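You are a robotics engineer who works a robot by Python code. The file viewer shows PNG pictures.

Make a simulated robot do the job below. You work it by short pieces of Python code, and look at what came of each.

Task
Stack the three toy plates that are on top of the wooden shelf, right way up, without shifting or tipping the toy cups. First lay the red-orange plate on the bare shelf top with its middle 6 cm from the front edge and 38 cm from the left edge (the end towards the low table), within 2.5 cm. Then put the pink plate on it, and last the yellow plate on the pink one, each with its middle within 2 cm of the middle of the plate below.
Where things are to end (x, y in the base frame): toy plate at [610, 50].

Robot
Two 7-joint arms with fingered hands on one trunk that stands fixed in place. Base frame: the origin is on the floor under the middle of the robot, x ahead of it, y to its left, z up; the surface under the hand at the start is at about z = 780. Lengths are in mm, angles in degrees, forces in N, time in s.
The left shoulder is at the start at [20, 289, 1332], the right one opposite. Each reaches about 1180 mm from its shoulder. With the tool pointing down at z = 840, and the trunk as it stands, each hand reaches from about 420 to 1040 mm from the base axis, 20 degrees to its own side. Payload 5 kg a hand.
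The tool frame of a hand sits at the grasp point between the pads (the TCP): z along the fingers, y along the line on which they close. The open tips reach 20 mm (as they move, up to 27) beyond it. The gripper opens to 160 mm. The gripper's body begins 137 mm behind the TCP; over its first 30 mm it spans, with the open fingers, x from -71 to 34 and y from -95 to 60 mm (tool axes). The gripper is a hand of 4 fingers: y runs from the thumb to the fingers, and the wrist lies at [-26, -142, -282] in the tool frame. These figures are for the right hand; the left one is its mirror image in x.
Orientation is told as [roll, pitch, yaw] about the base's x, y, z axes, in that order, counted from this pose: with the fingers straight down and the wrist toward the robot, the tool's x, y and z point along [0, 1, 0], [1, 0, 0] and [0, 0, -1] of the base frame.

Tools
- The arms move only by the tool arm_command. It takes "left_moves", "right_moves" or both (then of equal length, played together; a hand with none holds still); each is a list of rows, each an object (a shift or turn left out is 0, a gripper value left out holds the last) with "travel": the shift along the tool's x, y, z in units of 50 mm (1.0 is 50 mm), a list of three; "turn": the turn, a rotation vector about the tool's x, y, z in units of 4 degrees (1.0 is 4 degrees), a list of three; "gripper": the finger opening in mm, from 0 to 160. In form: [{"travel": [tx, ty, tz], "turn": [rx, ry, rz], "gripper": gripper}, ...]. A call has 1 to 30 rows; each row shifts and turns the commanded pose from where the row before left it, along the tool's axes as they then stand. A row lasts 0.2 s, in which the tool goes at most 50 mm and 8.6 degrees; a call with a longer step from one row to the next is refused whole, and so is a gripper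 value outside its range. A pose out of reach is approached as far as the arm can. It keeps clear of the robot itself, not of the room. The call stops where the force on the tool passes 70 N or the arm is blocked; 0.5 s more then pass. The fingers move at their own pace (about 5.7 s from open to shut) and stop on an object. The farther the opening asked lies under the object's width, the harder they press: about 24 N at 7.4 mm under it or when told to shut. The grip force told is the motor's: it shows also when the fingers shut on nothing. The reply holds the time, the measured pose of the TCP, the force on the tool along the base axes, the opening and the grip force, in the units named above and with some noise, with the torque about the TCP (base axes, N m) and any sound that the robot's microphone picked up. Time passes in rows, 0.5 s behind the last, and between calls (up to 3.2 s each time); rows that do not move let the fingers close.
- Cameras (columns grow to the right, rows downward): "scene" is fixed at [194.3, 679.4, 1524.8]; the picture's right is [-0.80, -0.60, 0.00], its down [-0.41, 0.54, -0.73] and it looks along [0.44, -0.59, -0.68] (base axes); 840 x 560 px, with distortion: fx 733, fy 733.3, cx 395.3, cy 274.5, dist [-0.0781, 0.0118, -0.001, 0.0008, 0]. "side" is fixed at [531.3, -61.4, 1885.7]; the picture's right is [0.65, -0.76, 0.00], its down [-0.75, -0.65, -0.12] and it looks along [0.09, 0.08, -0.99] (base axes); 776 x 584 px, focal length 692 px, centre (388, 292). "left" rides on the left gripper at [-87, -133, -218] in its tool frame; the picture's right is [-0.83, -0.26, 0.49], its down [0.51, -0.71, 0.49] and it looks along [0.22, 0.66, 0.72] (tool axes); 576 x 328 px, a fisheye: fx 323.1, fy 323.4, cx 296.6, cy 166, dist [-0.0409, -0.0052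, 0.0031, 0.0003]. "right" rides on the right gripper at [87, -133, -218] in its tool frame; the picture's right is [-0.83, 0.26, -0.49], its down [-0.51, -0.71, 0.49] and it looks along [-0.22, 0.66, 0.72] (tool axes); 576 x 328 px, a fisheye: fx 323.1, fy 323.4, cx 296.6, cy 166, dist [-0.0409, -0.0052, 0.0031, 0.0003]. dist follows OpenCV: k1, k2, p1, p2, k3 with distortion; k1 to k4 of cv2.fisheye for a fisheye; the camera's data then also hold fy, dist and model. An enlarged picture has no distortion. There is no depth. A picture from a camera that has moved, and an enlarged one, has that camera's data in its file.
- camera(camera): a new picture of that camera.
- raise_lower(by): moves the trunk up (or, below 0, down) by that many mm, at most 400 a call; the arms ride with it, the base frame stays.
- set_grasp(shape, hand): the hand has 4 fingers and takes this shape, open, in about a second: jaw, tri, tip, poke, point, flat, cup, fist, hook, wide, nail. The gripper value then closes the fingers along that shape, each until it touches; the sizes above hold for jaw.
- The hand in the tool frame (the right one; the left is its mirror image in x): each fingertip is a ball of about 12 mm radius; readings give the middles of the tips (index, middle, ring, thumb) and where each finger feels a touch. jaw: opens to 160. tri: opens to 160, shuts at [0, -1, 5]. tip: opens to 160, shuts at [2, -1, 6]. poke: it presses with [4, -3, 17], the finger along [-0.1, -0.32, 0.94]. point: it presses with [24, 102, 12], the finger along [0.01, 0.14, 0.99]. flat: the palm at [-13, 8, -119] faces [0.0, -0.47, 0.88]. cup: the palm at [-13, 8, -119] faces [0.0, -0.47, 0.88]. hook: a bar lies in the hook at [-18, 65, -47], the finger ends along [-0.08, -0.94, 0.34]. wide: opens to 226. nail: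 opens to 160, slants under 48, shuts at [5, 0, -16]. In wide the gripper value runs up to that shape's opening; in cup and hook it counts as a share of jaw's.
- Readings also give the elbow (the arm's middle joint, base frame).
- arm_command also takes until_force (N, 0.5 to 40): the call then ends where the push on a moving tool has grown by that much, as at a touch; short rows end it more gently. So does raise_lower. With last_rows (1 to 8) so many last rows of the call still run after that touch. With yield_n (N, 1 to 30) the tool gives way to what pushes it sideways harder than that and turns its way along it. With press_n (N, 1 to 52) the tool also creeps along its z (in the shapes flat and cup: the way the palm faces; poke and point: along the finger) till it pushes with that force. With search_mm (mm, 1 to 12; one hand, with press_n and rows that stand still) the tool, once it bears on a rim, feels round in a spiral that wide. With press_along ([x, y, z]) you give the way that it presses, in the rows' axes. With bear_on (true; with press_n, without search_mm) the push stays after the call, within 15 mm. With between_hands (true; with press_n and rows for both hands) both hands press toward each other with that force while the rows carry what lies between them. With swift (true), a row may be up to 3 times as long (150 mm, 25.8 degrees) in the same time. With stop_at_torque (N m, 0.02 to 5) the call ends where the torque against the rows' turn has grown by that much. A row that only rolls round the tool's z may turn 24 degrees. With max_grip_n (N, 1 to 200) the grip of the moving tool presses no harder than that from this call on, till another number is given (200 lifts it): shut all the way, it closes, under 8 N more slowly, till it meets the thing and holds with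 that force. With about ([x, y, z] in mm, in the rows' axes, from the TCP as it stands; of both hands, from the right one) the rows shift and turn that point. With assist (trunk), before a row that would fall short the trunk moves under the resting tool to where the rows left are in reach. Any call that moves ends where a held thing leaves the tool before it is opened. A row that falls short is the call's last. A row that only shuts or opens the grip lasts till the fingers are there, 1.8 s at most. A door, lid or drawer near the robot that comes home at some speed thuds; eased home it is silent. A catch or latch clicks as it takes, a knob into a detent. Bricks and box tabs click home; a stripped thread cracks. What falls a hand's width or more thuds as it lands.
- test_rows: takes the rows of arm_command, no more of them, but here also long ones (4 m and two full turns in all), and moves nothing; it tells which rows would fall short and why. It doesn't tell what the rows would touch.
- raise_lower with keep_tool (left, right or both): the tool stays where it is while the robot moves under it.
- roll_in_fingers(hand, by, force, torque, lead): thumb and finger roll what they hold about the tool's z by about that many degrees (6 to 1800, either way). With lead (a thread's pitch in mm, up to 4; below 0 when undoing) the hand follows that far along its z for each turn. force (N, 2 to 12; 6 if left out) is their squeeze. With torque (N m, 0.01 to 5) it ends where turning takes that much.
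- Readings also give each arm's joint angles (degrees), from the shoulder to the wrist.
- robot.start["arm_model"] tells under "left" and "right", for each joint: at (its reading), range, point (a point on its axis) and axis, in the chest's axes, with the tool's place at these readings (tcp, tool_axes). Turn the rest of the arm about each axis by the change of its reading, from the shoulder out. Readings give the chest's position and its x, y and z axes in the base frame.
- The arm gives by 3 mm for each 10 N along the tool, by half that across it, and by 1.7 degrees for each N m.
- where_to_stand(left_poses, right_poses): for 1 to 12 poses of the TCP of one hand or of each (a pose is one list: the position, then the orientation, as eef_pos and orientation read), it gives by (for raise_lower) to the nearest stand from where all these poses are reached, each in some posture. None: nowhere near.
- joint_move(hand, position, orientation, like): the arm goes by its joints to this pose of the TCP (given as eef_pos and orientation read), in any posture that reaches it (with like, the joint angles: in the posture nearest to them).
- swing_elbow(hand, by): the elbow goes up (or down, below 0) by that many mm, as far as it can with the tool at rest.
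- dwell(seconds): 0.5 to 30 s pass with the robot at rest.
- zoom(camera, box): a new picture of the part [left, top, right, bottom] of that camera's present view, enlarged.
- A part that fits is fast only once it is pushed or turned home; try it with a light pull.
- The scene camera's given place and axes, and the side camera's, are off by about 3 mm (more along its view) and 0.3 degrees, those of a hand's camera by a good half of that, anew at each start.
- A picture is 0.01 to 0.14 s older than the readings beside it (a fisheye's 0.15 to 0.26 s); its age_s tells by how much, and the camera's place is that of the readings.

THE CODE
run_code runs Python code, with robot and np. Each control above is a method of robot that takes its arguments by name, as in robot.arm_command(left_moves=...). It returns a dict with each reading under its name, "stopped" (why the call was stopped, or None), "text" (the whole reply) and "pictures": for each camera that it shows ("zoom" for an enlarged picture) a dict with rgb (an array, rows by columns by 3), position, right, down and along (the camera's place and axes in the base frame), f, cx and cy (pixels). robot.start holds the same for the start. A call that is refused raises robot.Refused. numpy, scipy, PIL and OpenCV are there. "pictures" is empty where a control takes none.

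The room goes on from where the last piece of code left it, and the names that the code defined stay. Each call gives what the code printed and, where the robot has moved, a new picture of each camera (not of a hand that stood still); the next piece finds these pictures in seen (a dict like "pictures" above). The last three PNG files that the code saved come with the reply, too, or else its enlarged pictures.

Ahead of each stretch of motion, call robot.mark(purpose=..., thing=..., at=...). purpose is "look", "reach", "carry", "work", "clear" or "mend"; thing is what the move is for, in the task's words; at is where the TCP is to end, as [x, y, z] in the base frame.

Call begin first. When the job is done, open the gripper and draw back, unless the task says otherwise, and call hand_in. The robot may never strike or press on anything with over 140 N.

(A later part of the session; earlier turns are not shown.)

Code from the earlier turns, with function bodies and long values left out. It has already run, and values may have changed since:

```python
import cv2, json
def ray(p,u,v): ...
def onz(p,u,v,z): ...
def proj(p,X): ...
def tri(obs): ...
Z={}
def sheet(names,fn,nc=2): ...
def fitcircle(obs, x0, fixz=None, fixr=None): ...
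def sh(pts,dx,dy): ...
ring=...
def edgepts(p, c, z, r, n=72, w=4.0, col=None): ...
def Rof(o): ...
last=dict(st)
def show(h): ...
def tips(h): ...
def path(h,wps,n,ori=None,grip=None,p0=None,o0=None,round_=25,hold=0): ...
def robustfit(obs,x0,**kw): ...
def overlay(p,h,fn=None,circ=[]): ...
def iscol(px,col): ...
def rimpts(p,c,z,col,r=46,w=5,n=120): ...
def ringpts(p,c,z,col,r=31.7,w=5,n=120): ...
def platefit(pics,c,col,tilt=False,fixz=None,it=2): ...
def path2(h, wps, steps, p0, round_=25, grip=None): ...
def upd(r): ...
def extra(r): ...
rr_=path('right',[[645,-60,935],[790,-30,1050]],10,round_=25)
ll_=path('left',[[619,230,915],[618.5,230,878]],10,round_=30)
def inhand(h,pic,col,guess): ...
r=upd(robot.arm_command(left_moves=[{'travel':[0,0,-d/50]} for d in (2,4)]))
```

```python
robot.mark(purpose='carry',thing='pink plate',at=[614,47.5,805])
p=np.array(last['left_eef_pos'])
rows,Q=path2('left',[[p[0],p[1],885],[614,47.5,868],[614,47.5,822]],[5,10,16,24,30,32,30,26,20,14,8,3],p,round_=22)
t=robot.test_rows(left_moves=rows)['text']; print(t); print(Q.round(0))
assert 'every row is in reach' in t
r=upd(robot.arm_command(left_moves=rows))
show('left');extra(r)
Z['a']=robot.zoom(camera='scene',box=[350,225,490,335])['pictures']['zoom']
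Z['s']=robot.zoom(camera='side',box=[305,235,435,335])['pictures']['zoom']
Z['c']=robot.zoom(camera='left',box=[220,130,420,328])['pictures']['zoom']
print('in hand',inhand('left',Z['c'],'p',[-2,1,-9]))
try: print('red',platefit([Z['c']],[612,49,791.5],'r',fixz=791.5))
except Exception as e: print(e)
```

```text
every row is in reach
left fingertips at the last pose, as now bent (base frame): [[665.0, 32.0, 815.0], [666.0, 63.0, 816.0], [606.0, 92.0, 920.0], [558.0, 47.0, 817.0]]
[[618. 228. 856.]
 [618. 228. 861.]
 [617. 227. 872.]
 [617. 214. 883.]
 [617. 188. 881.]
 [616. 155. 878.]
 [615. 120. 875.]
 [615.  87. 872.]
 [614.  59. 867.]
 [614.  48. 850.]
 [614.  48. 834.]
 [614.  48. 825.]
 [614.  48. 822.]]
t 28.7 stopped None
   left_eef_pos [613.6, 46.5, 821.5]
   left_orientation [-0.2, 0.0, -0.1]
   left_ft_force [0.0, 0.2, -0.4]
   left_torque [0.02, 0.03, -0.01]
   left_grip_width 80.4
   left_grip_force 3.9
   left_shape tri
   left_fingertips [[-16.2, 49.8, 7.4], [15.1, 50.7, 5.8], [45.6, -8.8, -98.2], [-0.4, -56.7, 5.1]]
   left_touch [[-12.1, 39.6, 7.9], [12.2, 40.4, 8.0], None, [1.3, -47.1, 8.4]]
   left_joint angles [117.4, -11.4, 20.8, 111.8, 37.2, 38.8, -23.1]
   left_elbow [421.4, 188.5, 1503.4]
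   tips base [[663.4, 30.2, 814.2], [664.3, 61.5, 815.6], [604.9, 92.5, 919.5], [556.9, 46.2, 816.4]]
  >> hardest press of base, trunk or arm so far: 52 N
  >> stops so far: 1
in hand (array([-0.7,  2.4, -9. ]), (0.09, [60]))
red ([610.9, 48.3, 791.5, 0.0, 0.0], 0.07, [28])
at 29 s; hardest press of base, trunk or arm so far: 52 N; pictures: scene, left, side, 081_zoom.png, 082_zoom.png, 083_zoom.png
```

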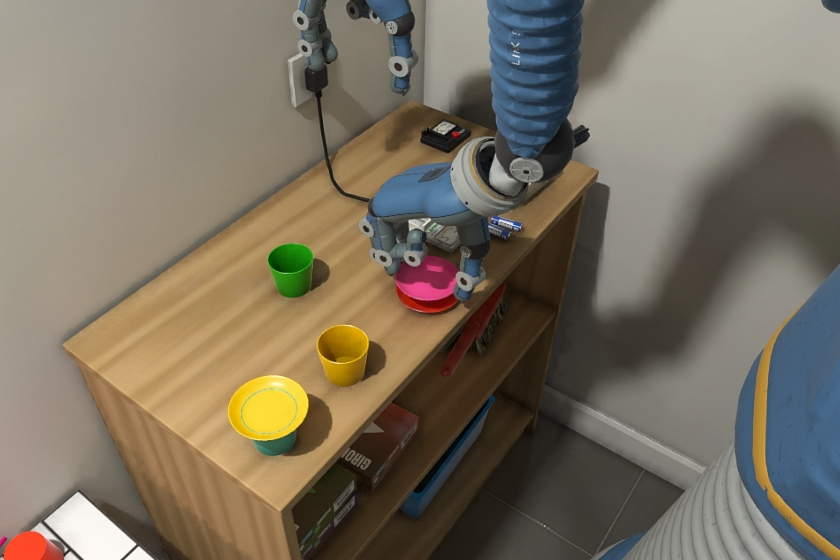

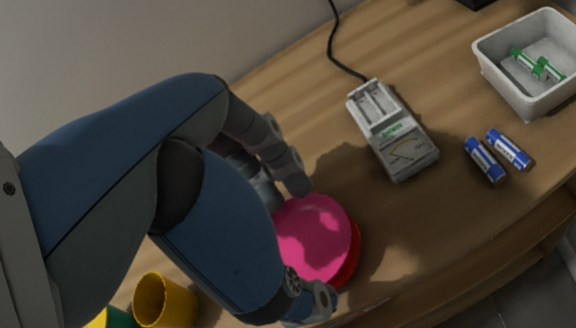

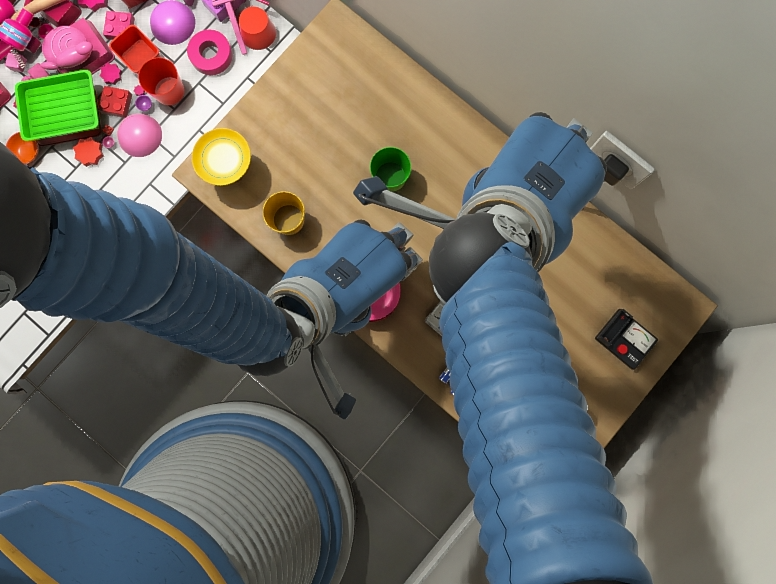

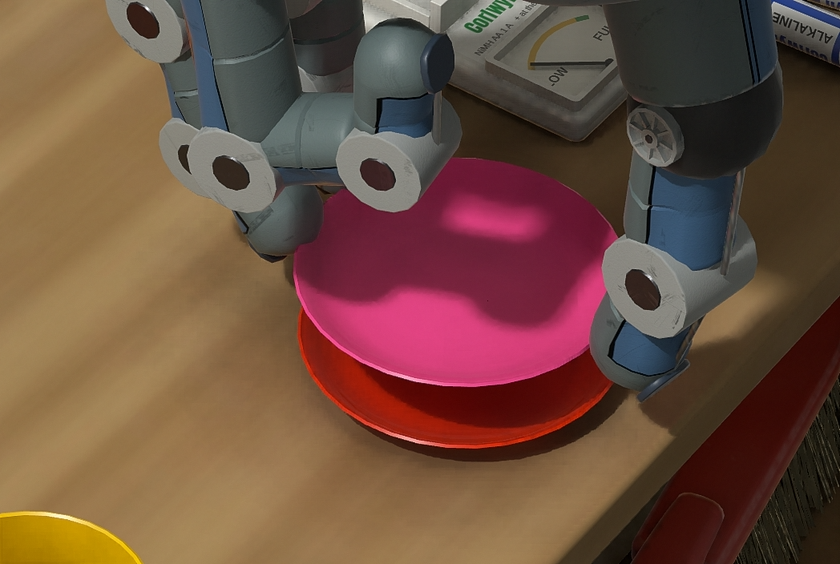

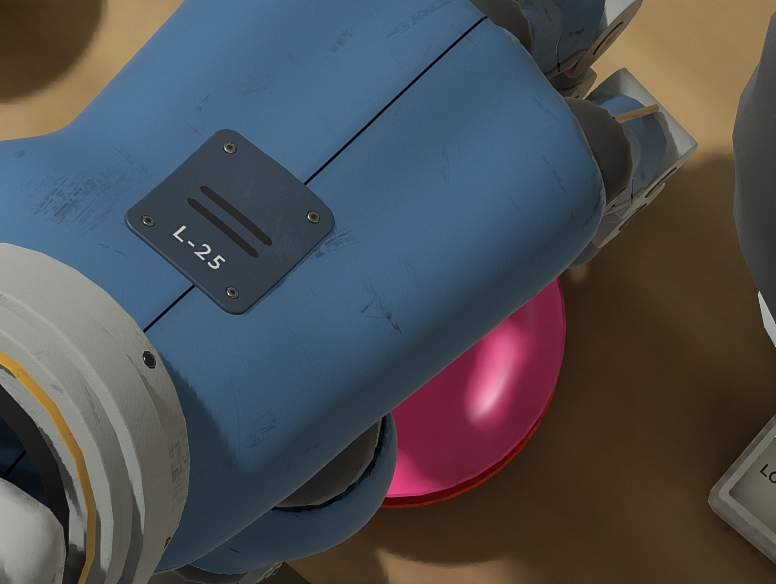

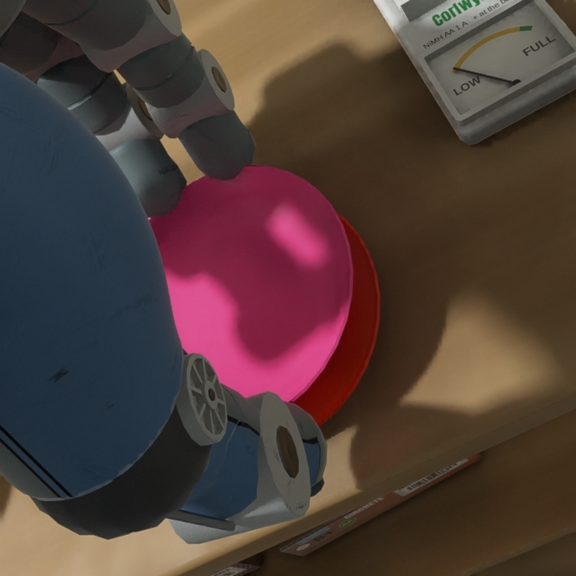

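```python
print('side: pink',platefit([Z['s']],[614,46,813],'p',fixz=813))
robot.mark(purpose='carry',thing='pink plate',at=[612.2,46,804])
rows=[{'travel':[-0.25/50,-0.7/50,4/50]}]*2+[{'travel':[0,0,d/50]} for d in (3,2,1.5,1.5,1.5,1.5,1.5,1.5)]
r=upd(robot.arm_command(left_moves=rows,until_force=2.0))
show('left');extra(r)
Z['a']=robot.zoom(camera='scene',box=[350,225,490,335])['pictures']['zoom']
Z['s']=robot.zoom(camera='side',box=[305,235,435,335])['pictures']['zoom']
Z['c']=robot.zoom(camera='left',box=[220,130,420,328])['pictures']['zoom']
print('in hand',inhand('left',Z['c'],'p',[-2,1,-9]))
```

```text
side: pink ([614.7, 45.2, 813.0, 0.0, 0.0], 0.06, [35, 3])
t 31.6 stopped stopped in row 10 (left hand): the force on the tool changed by as much as was asked; the commanded pose now lies on the row's line, as far along as the tool got
   left_eef_pos [613.5, 46.2, 801.4]
   left_orientation [-0.2, 0.0, -0.1]
   left_ft_force [0.7, -0.1, -0.5]
   left_torque [0.04, -0.02, 0.01]
   left_grip_width 80.4
   left_grip_force 4.0
   left_shape tri
   left_fingertips [[-16.2, 49.8, 7.4], [15.1, 50.7, 5.8], [45.6, -8.8, -98.2], [-0.4, -56.7, 5.1]]
   left_touch [[-11.8, 40.8, 9.3], [11.7, 41.1, 8.7], None, [1.7, -46.3, 8.2]]
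   left_joint angles [114.7, -11.6, 20.3, 110.4, 36.0, 39.9, -22.4]
   left_elbow [429.2, 190.3, 1484.2]
   tips base [[663.3, 29.9, 794.1], [664.2, 61.2, 795.5], [604.8, 92.2, 899.4], [556.8, 45.9, 796.3]]
  >> hardest press of base, trunk or arm so far: 52 N
  >> stops so far: 1
  >> stopped in row 10 (left hand): the force on the tool changed by as much as was asked; the commanded pose now lies on the row's line, as far along as the tool got
in hand (array([-1.4,  2.4, -9. ]), (0.1, [60]))
at 32 s; hardest press of base, trunk or arm so far: 52 N; pictures: scene, left, side, 086_zoom.png, 087_zoom.png, 088_zoom.png
```

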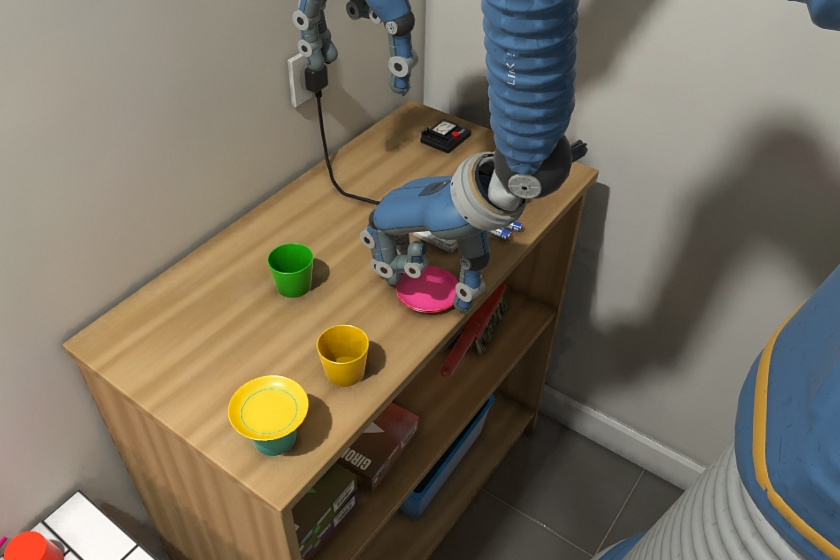

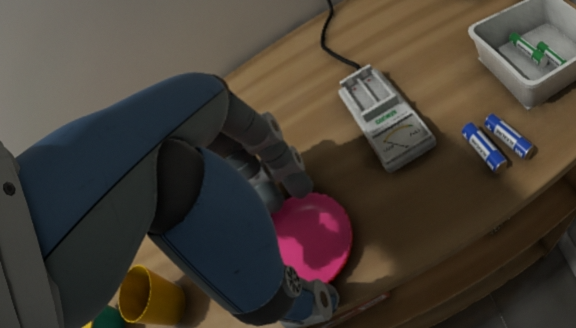

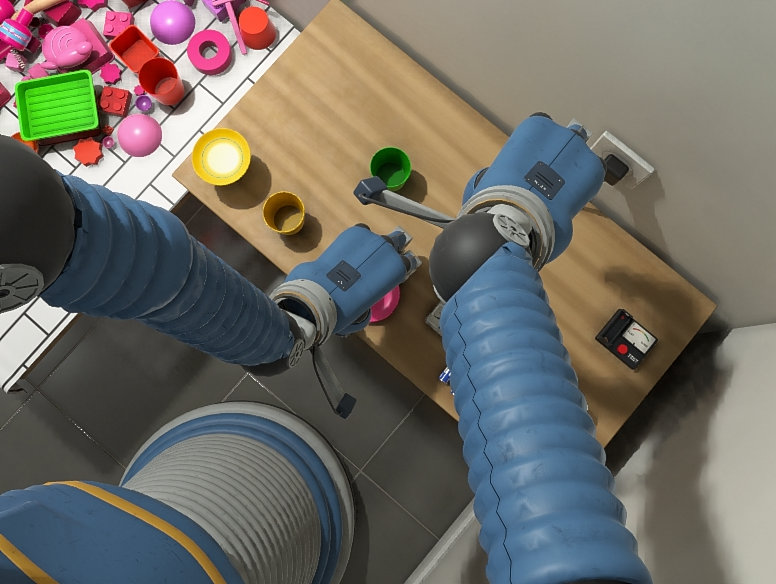

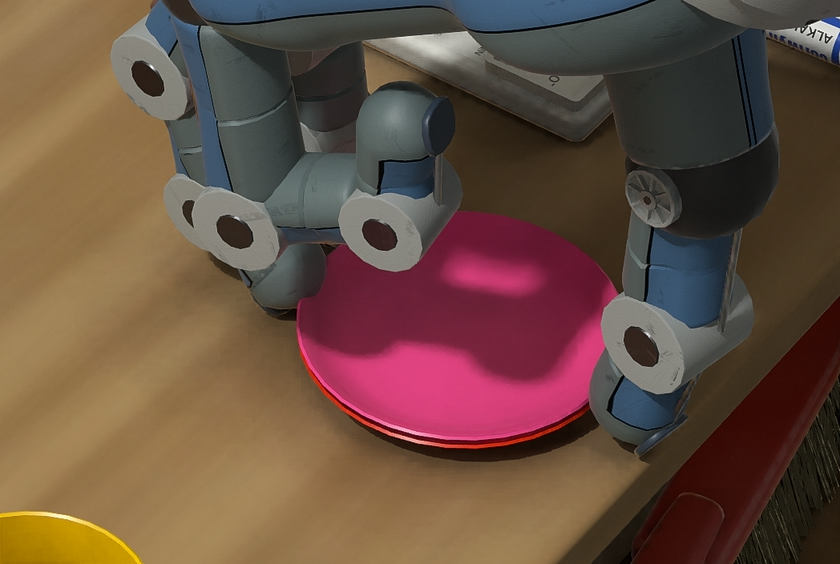

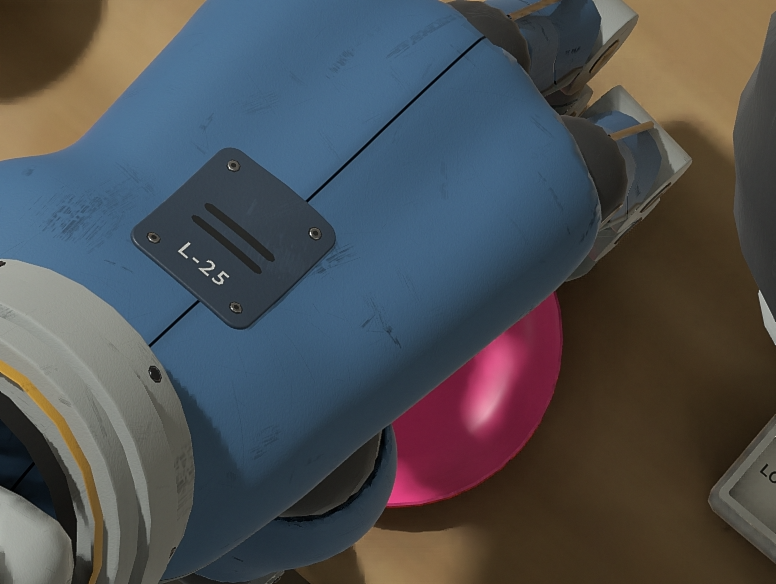

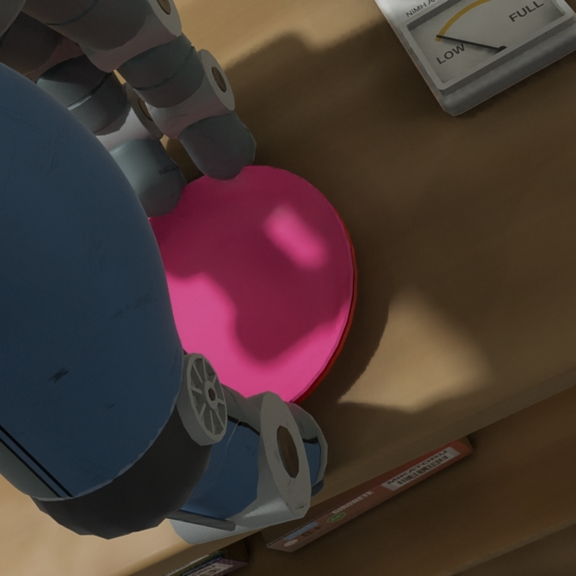

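```python
robot.mark(purpose='clear',thing='pink plate',at=[613,46,801])
r=upd(robot.arm_command(left_moves=[{'gripper':108}]))
print(last['left_grip_width'],last['stopped']); assert last['left_grip_width']>100
robot.mark(purpose='reach',thing='yellow plate',at=[620,359,849.5])
p=np.array(last['left_eef_pos'])
rows,Q=path2('left',[[p[0],p[1],900],[620,359,905],[620,359,878]],[5,14,26,36,44,46,46,46,44,38,30,20,10,4],p,round_=60)
t=robot.test_rows(left_moves=rows)['text']; print(t); print(Q.round(0))
assert 'every row is in reach' in t
r=upd(robot.arm_command(left_moves=rows))
show('left');extra(r)
Z['a']=robot.zoom(camera='scene',box=[350,225,490,335])['pictures']['zoom']
Z['y_before']=robot.zoom(camera='scene',box=[200,360,340,470])['pictures']['zoom']
Z['c']=robot.zoom(camera='left',box=[220,130,420,328])['pictures']['zoom']
print('yellow',platefit([Z['c']],[619,359.5,842],'y'))
```

```text
108.8 None
every row is in reach
left fingertips at the last pose, as now bent (base frame): [[685.0, 344.0, 873.0], [685.0, 375.0, 874.0], [607.0, 405.0, 967.0], [551.0, 360.0, 875.0]]
[[613.  46. 801.]
 [613.  46. 806.]
 [613.  46. 820.]
 [613.  46. 846.]
 [614.  56. 879.]
 [614.  93. 900.]
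 [615. 138. 901.]
 [616. 183. 902.]
 [617. 229. 903.]
 [618. 272. 904.]
 [619. 309. 904.]
 [620. 339. 900.]
 [620. 355. 891.]
 [620. 359. 882.]
 [620. 359. 878.]]
t 36.8 stopped None
   left_eef_pos [619.1, 359.9, 879.9]
   left_orientation [0.2, -0.1, 0.1]
   left_ft_force [-0.3, -0.2, 0.8]
   left_torque [-0.04, 0.0, 0.0]
   left_grip_width 109.0
   left_grip_force 0.1
   left_shape tri
   left_fingertips [[-16.2, 65.5, 7.0], [15.0, 65.7, 6.3], [45.9, -11.8, -86.2], [1.1, -68.0, 5.2]]
   left_joint angles [128.0, 26.7, 3.9, 120.8, 8.5, 30.7, -34.1]
   left_elbow [356.9, 490.1, 1552.6]
   tips base [[684.6, 343.8, 873.0], [684.8, 375.0, 873.8], [607.1, 405.5, 966.2], [551.1, 360.9, 874.6]]
  >> hardest press of base, trunk or arm so far: 52 N
  >> stops so far: 1
yellow ([618.8, 359.8, 842.4, 0.0, 0.0], 0.07, [80, 107])
at 37 s; hardest press of base, trunk or arm so far: 52 N; pictures: scene, left, side, 093_zoom.png, 094_zoom.png, 095_zoom.png
```

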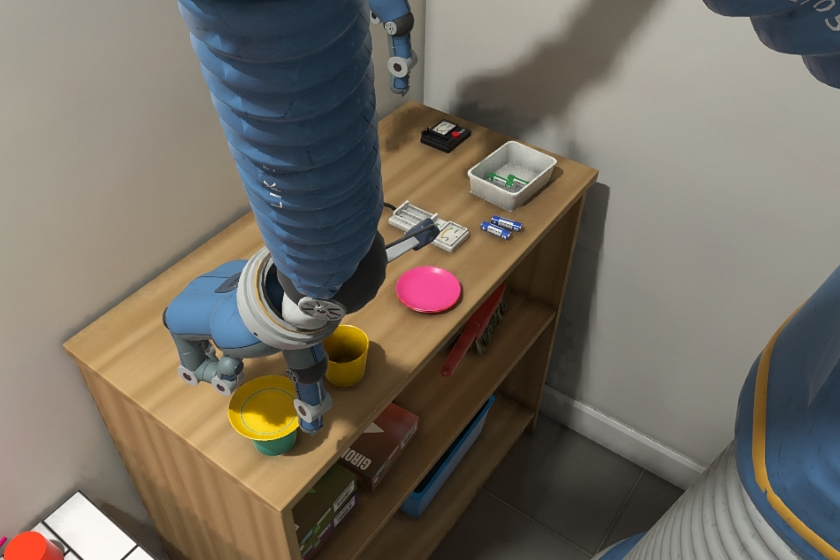

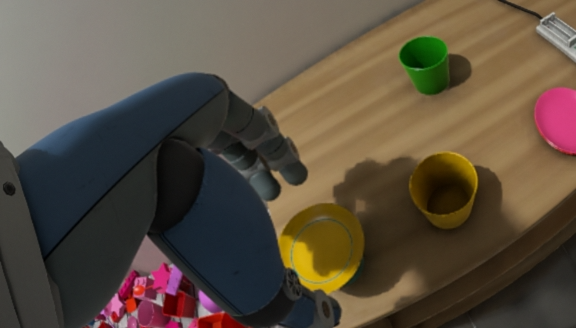

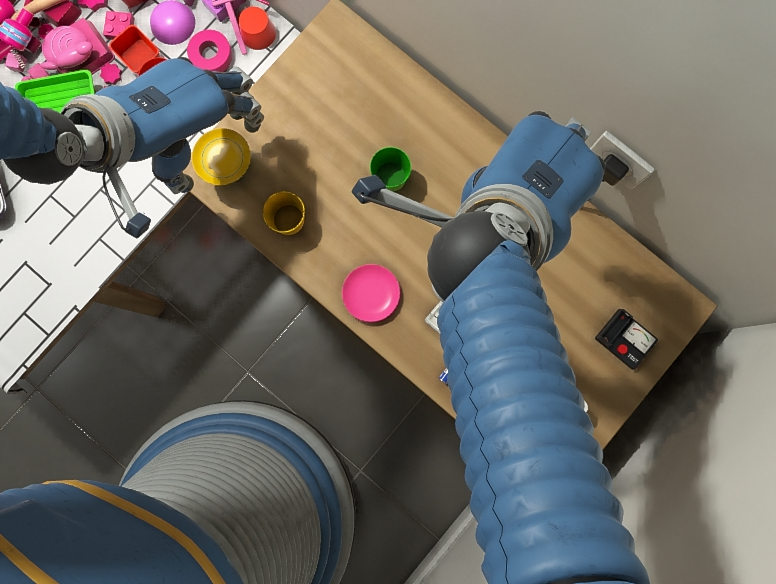

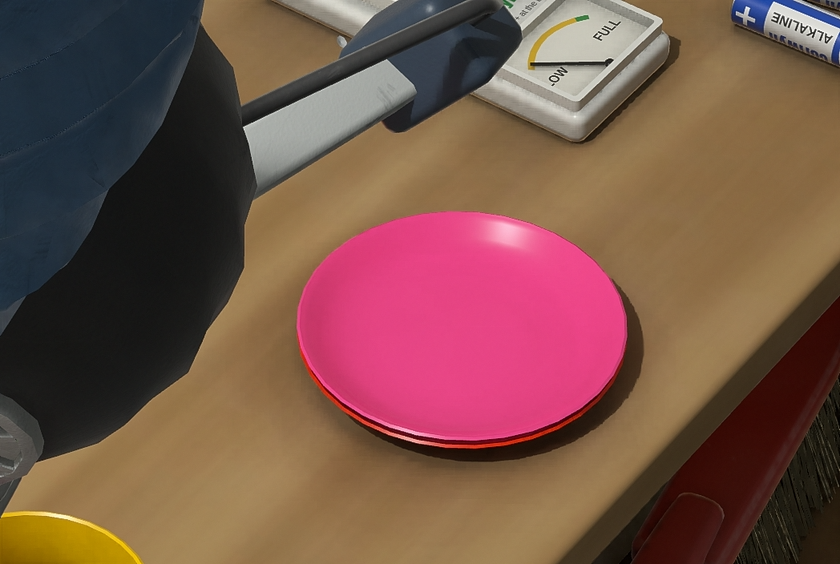

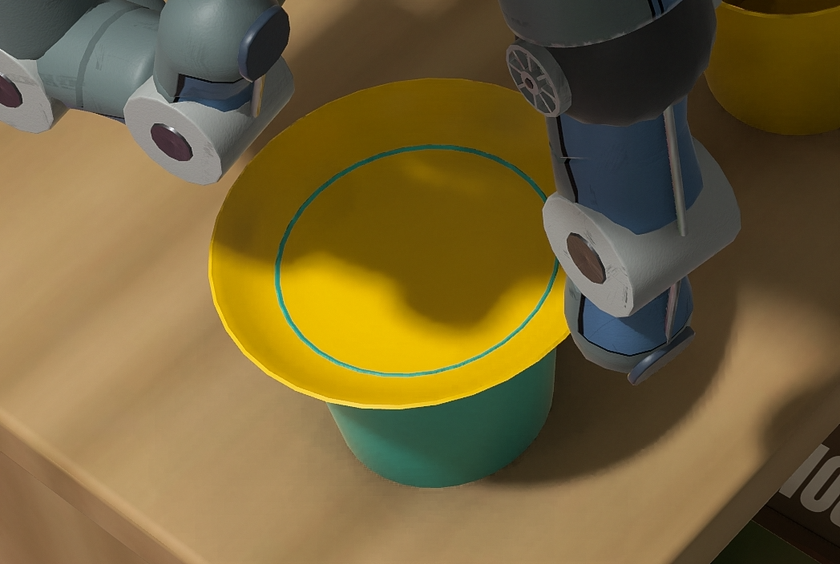

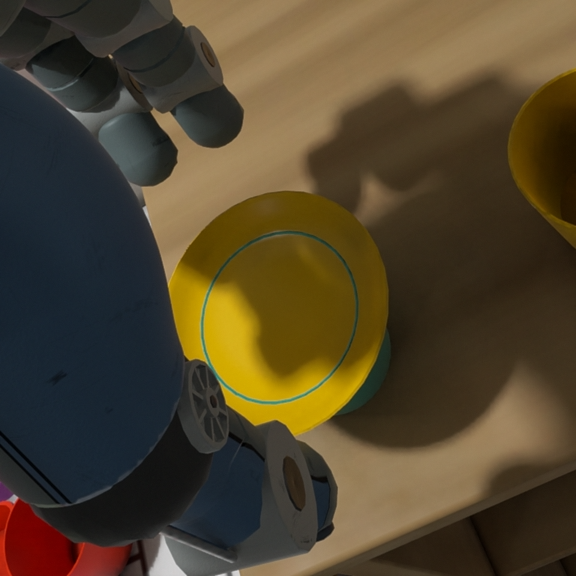

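```python
T=[620.3,358.8,850.0]
robot.mark(purpose='reach',thing='yellow plate',at=T)
r=upd(robot.arm_command(left_moves=path('left',[T],4)))
print(last['left_eef_pos'],last['stopped'])
assert last['stopped'] is None and np.abs(np.array(last['left_eef_pos'])-T).max()<1.9
r=upd(robot.arm_command(left_moves=[{'gripper':70}],max_grip_n=4))
show('left');extra(r)
Z['a']=robot.zoom(camera='scene',box=[200,360,340,470])['pictures']['zoom']
Z['c']=robot.zoom(camera='left',box=[220,130,420,328])['pictures']['zoom']
print('before',platefit([Z['y_before']],[619,357,845],'y',fixz=845),'after',platefit([Z['a']],[619,357,845],'y',fixz=845))
print('yellow',platefit([Z['c']],[619,360,842],'y',tilt=True),inhand('left',Z['c'],'y',[-2,1,-8]))
```

```text
[620.6, 358.5, 849.1] None
t 39.7 stopped None
   left_eef_pos [620.8, 358.5, 849.1]
   left_orientation [0.2, 0.0, 0.1]
   left_ft_force [0.2, 0.0, 0.7]
   left_mean force [-0.4, -0.05, 0.15]
   left_torque [0.02, 0.06, 0.02]
   left_grip_width 81.8
   left_grip_force 4.2
   left_shape tri
   left_fingertips [[-15.2, 49.5, 6.2], [15.3, 50.9, 6.2], [44.8, -9.9, -97.2], [-0.3, -56.9, 4.9]]
   left_touch [[-10.7, 40.5, 6.5], [10.9, 41.6, 7.2], None, [1.9, -46.2, 7.2]]
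   left_joint angles [123.6, 27.1, 5.4, 118.8, 7.0, 32.7, -33.5]
   left_elbow [371.8, 488.3, 1525.9]
   tips base [[670.3, 343.4, 842.8], [671.7, 373.9, 843.0], [610.8, 402.9, 946.5], [563.9, 358.1, 844.2]]
  >> hardest press of base, trunk or arm so far: 52 N
  >> stops so far: 1
before ([619.2, 357.9, 845.0, 0.0, 0.0], 0.2, [92, 101]) after ([618.8, 358.2, 845.0, 0.0, 0.0], 0.05, [67, 39])
yellow ([619.4, 359.8, 841.5, -1.0, 1.4], 0.08, [61, 15]) (array([-1.2,  1.4, -8. ]), (0.19, [59, 15]))
at 40 s; hardest press of base, trunk or arm so far: 52 N; pictures: scene, left, side, 099_zoom.png, 100_zoom.png
```

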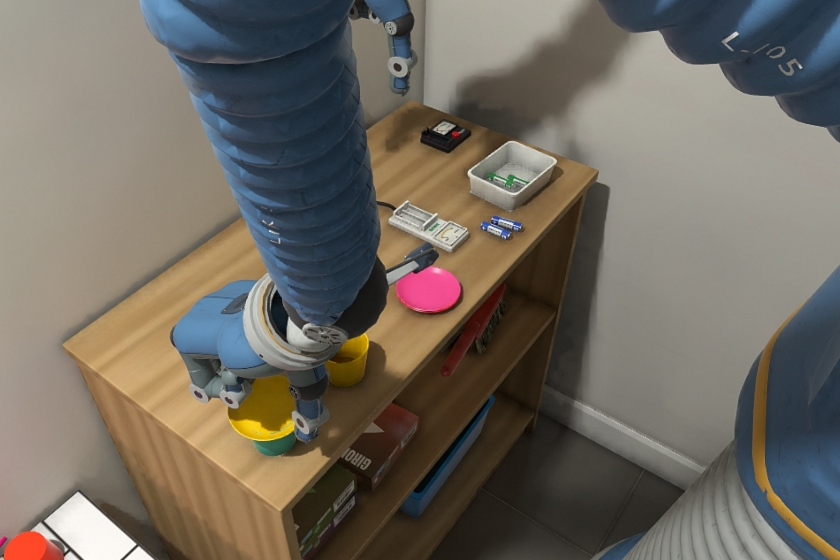

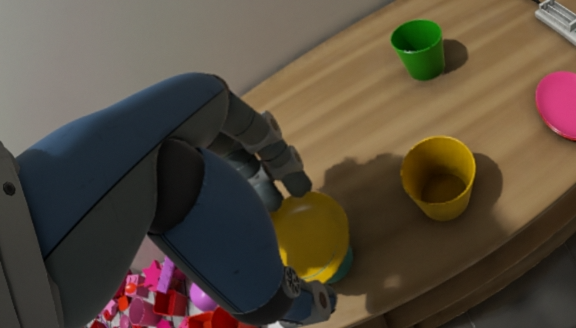

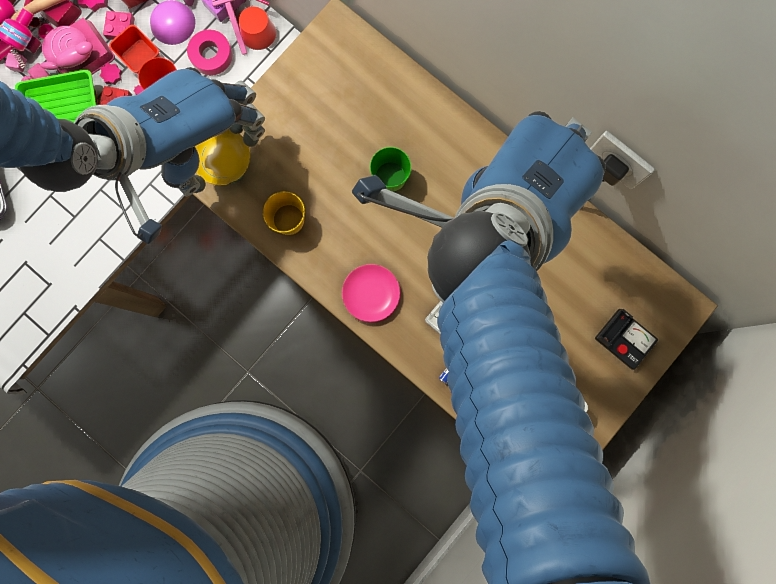

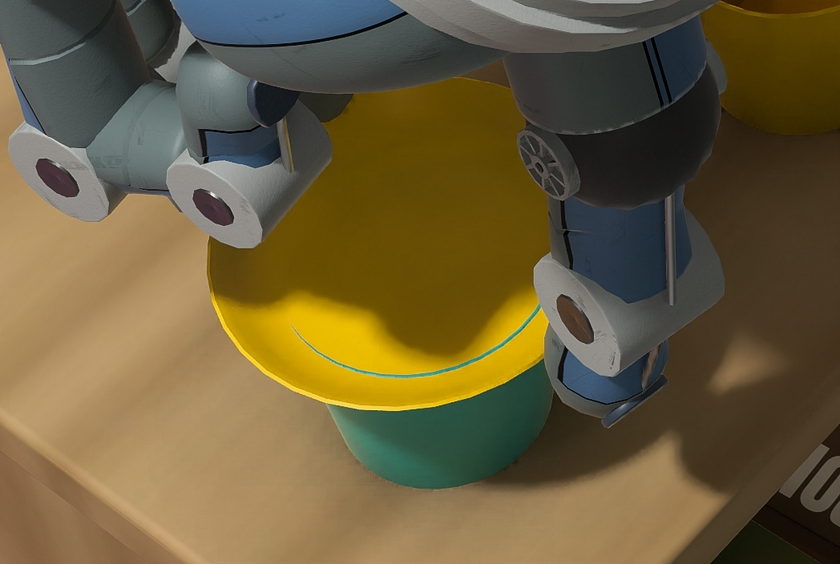

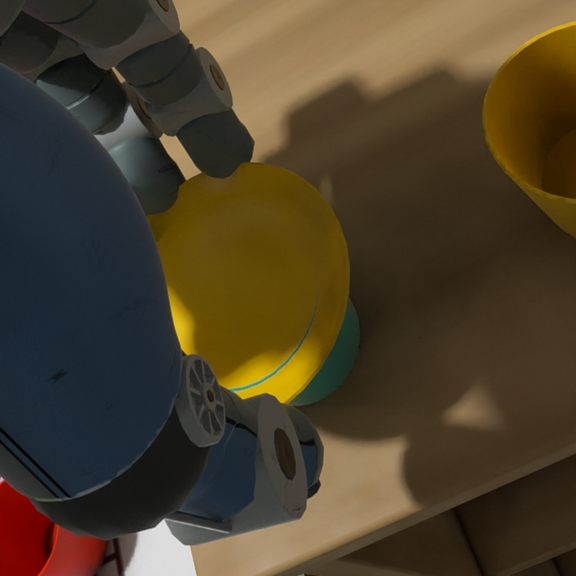

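```python
robot.mark(purpose='carry',thing='yellow plate',at=[613.5,47,803])
p=np.array(last['left_eef_pos'])
lift=[{'travel':[0,0,-d/50]} for d in (2,5,9)]
rows,Q=path2('left',[[p[0],p[1],897],[613.5,47.5,887],[613.5,47.5,821]],[14,20,27,33,38,40,40,40,37,32,25,18,10,4],p+[0,0,16],round_=40)
t=robot.test_rows(left_moves=lift+rows)['text']; print(t); print(Q.round(0))
assert 'every row is in reach' in t
r=upd(robot.arm_command(left_moves=lift+rows))
show('left');extra(r)
Z['a']=robot.zoom(camera='scene',box=[350,225,490,335])['pictures']['zoom']
Z['s']=robot.zoom(camera='side',box=[305,235,435,335])['pictures']['zoom']
Z['c']=robot.zoom(camera='left',box=[220,130,420,328])['pictures']['zoom']
for f in (lambda:inhand('left',Z['c'],'y',[-2,1,-8]),lambda:platefit([Z['c']],[612,49,793.5],'p',fixz=793.5),lambda:platefit([Z['s']],[614,46,813],'y',fixz=813)):
    try: print(f())
    except Exception as e: print(e)
```

```text
every row is in reach
left fingertips at the last pose, as now bent (base frame): [[663.0, 33.0, 816.0], [664.0, 63.0, 816.0], [603.0, 92.0, 919.0], [556.0, 47.0, 817.0]]
[[621. 358. 865.]
 [621. 357. 879.]
 [620. 343. 893.]
 [620. 316. 896.]
 [619. 282. 895.]
 [618. 244. 893.]
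 [617. 204. 892.]
 [616. 163. 891.]
 [615. 123. 889.]
 [614.  86. 888.]
 [614.  57. 876.]
 [614.  48. 853.]
 [614.  48. 835.]
 [614.  48. 825.]
 [614.  48. 821.]]
t 44.6 stopped None
   left_eef_pos [612.7, 47.4, 822.4]
   left_orientation [0.0, -0.2, 0.4]
   left_ft_force [-0.5, 0.0, -1.0]
   left_torque [-0.02, -0.02, -0.01]
   left_grip_width 81.3
   left_grip_force 4.2
   left_shape tri
   left_fingertips [[-15.2, 49.5, 6.2], [15.3, 50.9, 6.2], [44.5, -7.5, -98.0], [-0.3, -56.9, 4.9]]
   left_touch [[-11.4, 40.8, 6.8], [11.0, 41.9, 7.2], None, [1.6, -46.7, 8.5]]
   left_joint angles [117.0, -10.1, 22.0, 112.0, 38.5, 40.1, -25.3]
   left_elbow [424.0, 198.7, 1500.6]
   tips base [[662.3, 32.5, 816.4], [663.5, 63.1, 816.4], [604.5, 91.8, 920.4], [555.8, 46.7, 817.3]]
  >> hardest press of base, trunk or arm so far: 52 N
  >> stops so far: 1
(array([-1.3,  0.9, -8. ]), (0.18, [59]))
need at least one array to concatenate
([614.0, 45.7, 813.0, 0.0, 0.0], 0.05, [34])
at 45 s; hardest press of base, trunk or arm so far: 52 N; pictures: scene, left, side, 104_zoom.png, 105_zoom.png, 106_zoom.png
```

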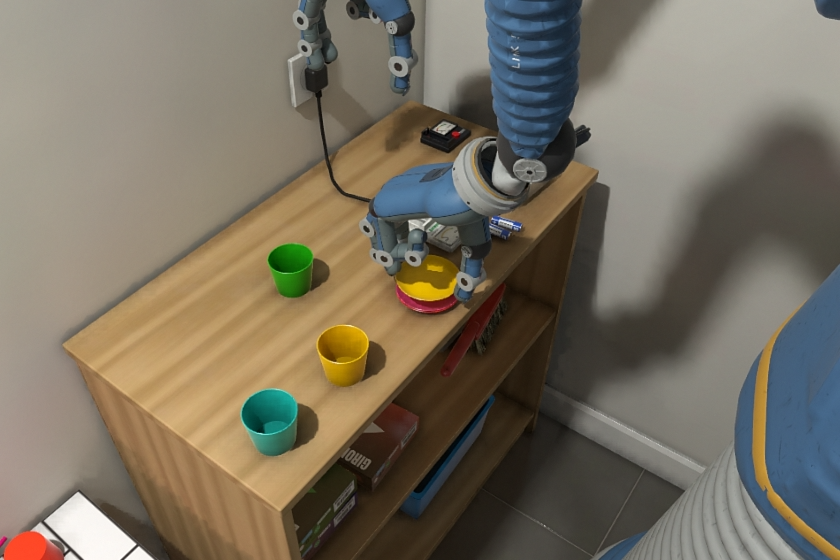

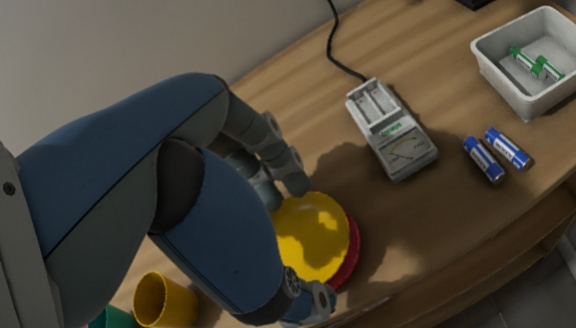

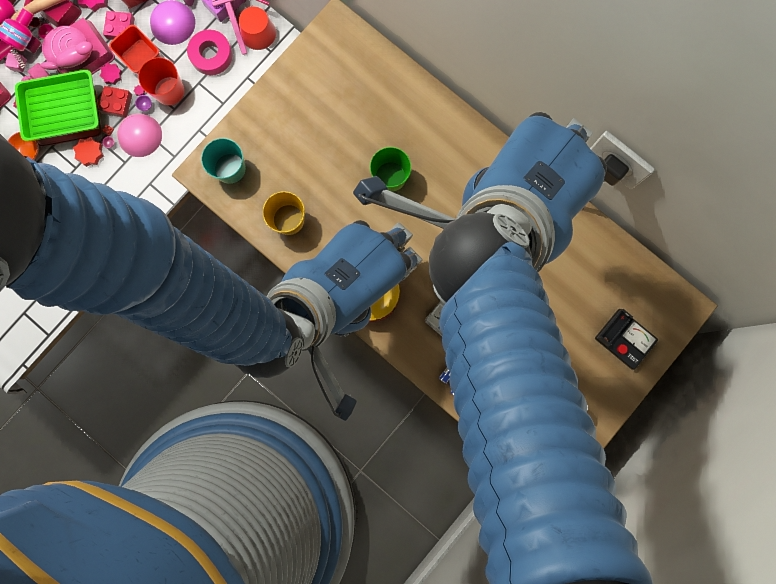

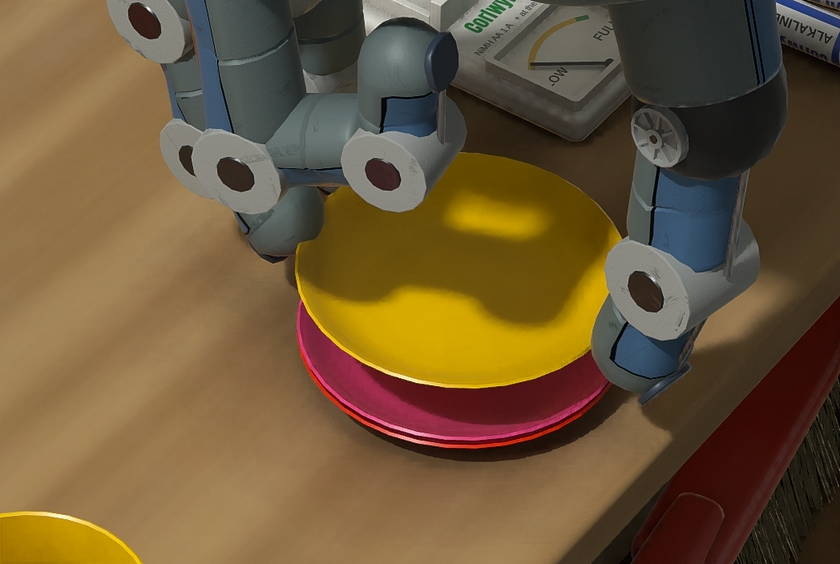

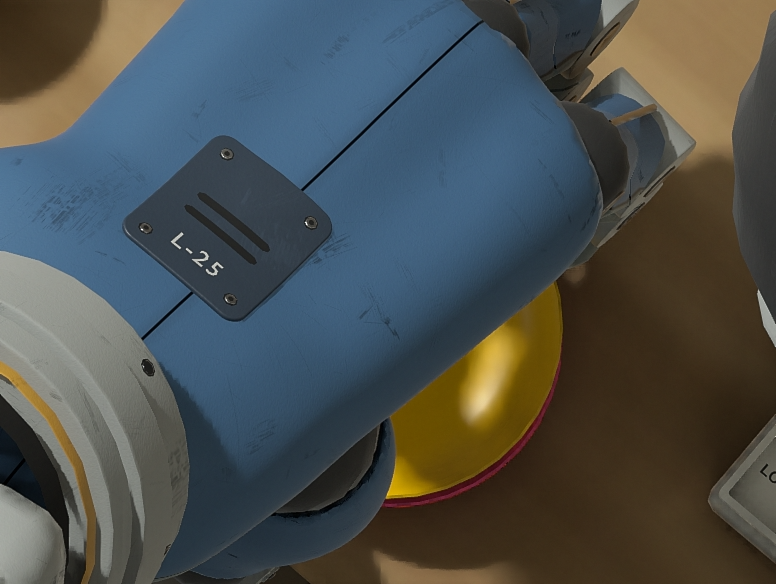

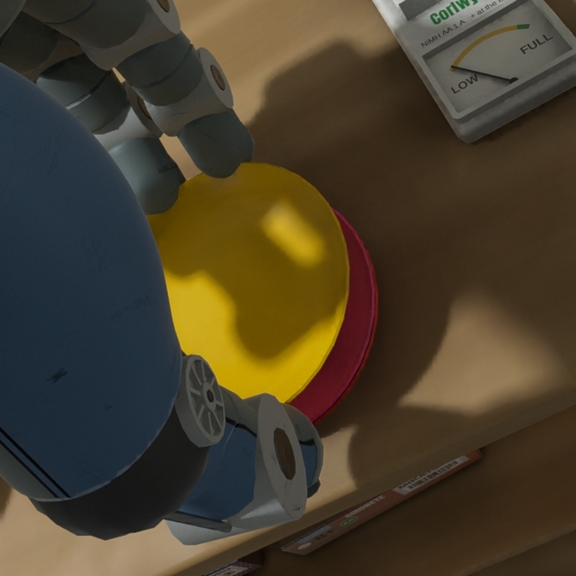

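```python
robot.mark(purpose='carry',thing='yellow plate',at=[612.7,47,802.5])
rows=[{'travel':[-0.3/50,0,4/50]}]*2+[{'travel':[0,0,d/50]} for d in (4,3,2,1.5,1.5,1.5,1.5)]
r=upd(robot.arm_command(left_moves=rows,until_force=2.0))
show('left');extra(r)
Z['a']=robot.zoom(camera='scene',box=[350,225,490,335])['pictures']['zoom']
Z['c']=robot.zoom(camera='left',box=[220,130,420,328])['pictures']['zoom']
```

```text
t 47.0 stopped stopped in row 9 (left hand): the force on the tool changed by as much as was asked; the commanded pose now lies on the row's line, as far along as the tool got
   left_eef_pos [614.4, 46.8, 803.1]
   left_orientation [0.0, -0.1, 0.4]
   left_ft_force [-0.1, 0.6, 0.2]
   left_torque [0.0, 0.03, 0.01]
   left_grip_width 81.3
   left_grip_force 3.8
   left_shape tri
   left_fingertips [[-15.2, 49.5, 6.2], [15.3, 50.9, 6.2], [44.5, -7.5, -98.0], [-0.3, -56.9, 4.9]]
   left_touch [[-10.8, 40.0, 6.3], [11.5, 41.5, 6.9], None, [1.6, -46.4, 7.8]]
   left_joint angles [114.6, -10.4, 21.5, 110.5, 37.4, 40.9, -24.8]
   left_elbow [430.8, 196.6, 1485.6]
   tips base [[664.0, 31.9, 797.0], [665.2, 62.5, 797.0], [606.4, 91.2, 901.1], [557.5, 46.1, 798.1]]
  >> hardest press of base, trunk or arm so far: 52 N
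  >> stops so far: 1
  >> stopped in row 9 (left hand): the force on the tool changed by as much as was asked; the commanded pose now lies on the row's line, as far along as the tool got
at 47 s; hardest press of base, trunk or arm so far: 52 N; pictures: scene, left, side, 109_zoom.png, 110_zoom.png
```

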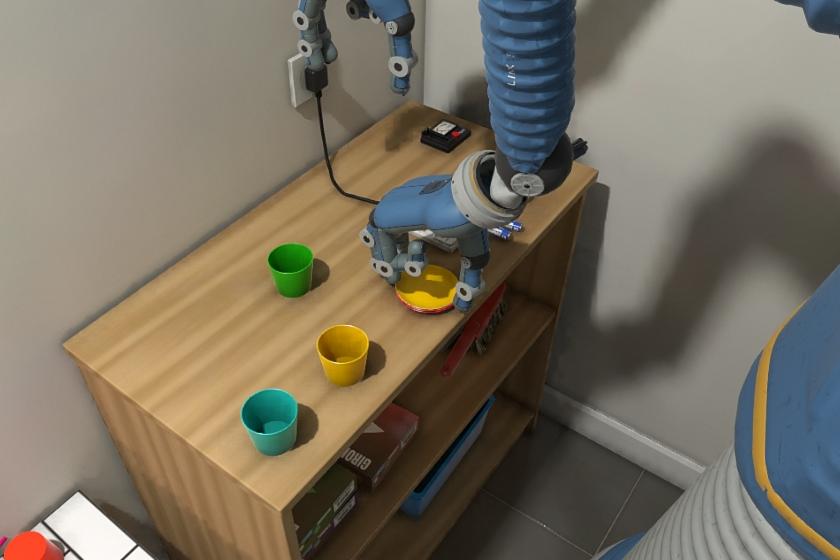

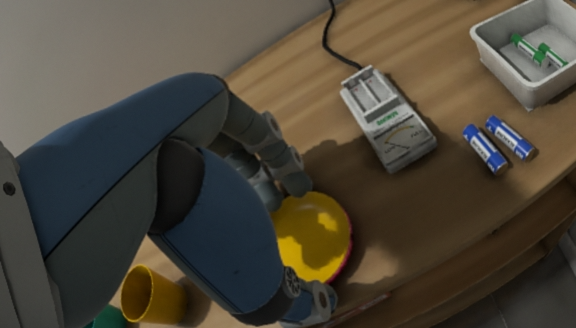

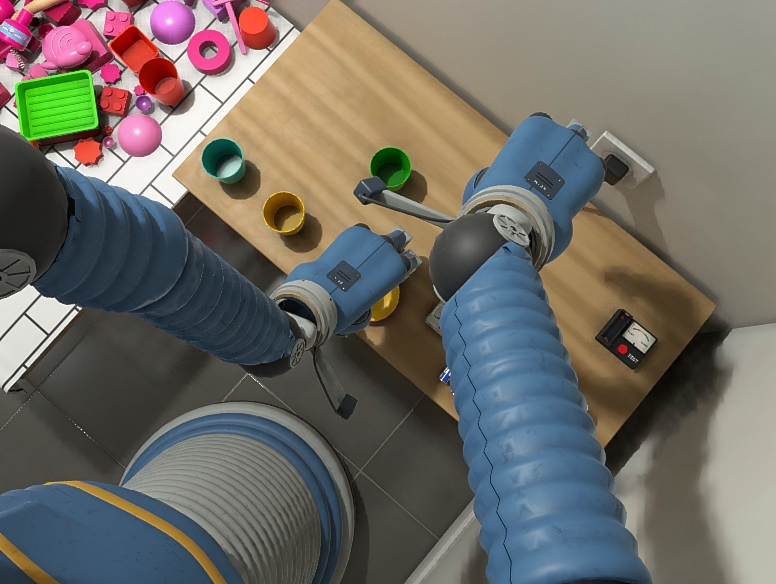

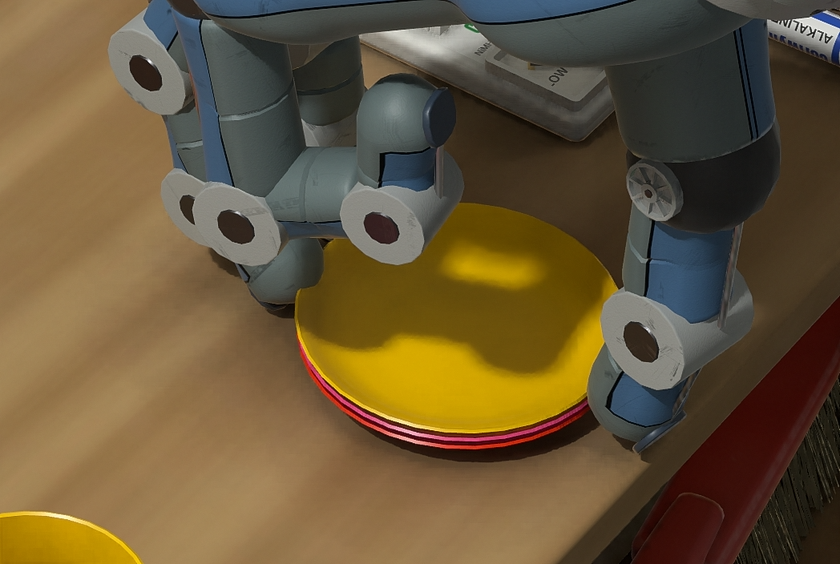

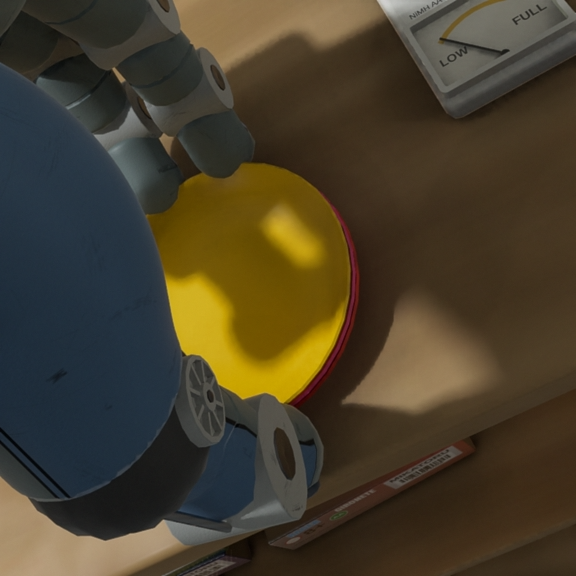

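```python
robot.mark(purpose='clear',thing='yellow plate',at=[625,270,970])
r=upd(robot.arm_command(left_moves=[{'gripper':108}]))
print(last['left_grip_width'],last['stopped']); assert last['left_grip_width']>100
p=np.array(last['left_eef_pos'])
rows,Q=path2('left',[[p[0],p[1],895],[625,270,970]],[5,14,26,36,42,44,44,40,33,24,14,5],p,round_=55,grip=160)
t=robot.test_rows(left_moves=rows)['text']; assert 'every row is in reach' in t, t
r=upd(robot.arm_command(left_moves=rows))
show('left');extra(r)
Z['f1']=robot.zoom(camera='scene',box=[350,225,490,335])['pictures']['zoom']
Z['f2']=robot.zoom(camera='side',box=[305,235,435,335])['pictures']['zoom']
uv=proj(robot.camera(camera='left')['pictures']['left'],[612,49,795])[0]
Z['f3']=robot.zoom(camera='left',box=[int(uv[0]-55),int(uv[1]-55),int(min(576,uv[0]+55)),int(uv[1]+55)])['pictures']['zoom']
Z['f4']=robot.zoom(camera='side',box=[160,100,440,270])['pictures']['zoom']
print('yellow side',platefit([Z['f2']],[613,45,797],'y',fixz=797),'left cam',platefit([Z['f3']],[612,49,796],'y'))
print('front edge near stack',onz(Z['f2'],[10,300],[326,574],780).round(1),'left edge',onz(Z['f4'],[32,270],[265,2],780).round(1))
im=Z['f4']['rgb'].copy()
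for k in 'rpy':
    p0,q=ring[k][0]; q=np.array(q,float); W=onz(p0,q[:,0],q[:,1],835)
    for u,v in proj(Z['f4'],W): cv2.circle(im,(int(round(u)),int(round(v))),2,(255,255,255),-1)
Z['f4o']=dict(Z['f4'],rgb=im)
sheet(['f1','f2','f3','f4o'],'final.png')
```

```text
107.1 None
t 52.0 stopped None
   left_eef_pos [624.6, 270.2, 969.9]
   left_orientation [-0.1, -0.2, 0.4]
   left_ft_force [-0.4, -0.4, 0.9]
   left_torque [0.04, 0.03, 0.04]
   left_grip_width 153.0
   left_grip_force 0.2
   left_shape tri
   left_fingertips [[-16.2, 92.3, 4.8], [15.5, 92.5, 6.0], [45.2, -11.4, -86.2], [-0.2, -93.0, 2.9]]
   left_joint angles [138.4, 14.2, 8.1, 125.2, 24.5, 26.8, -34.4]
   left_elbow [333.8, 393.8, 1637.3]
   tips base [[717.0, 254.6, 965.5], [717.0, 286.3, 964.2], [612.6, 315.5, 1056.0], [531.6, 269.3, 966.7]]
  >> hardest press of base, trunk or arm so far: 52 N
  >> stops so far: 1
yellow side ([613.9, 45.3, 797.0, 0.0, 0.0], 0.09, [120]) left cam ([611.5, 47.7, 796.2, 0.0, 0.0], 0.06, [120])
front edge near stack [[548.3 128.7 780. ]
 [548.6  23.1 780. ]] left edge [[548.7 422.4 780. ]
 [762.2 424.3 780. ]]
final.png 840 584
at 55 s; hardest press of base, trunk or arm so far: 52 N; pictures: scene, left, side, final.png
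```

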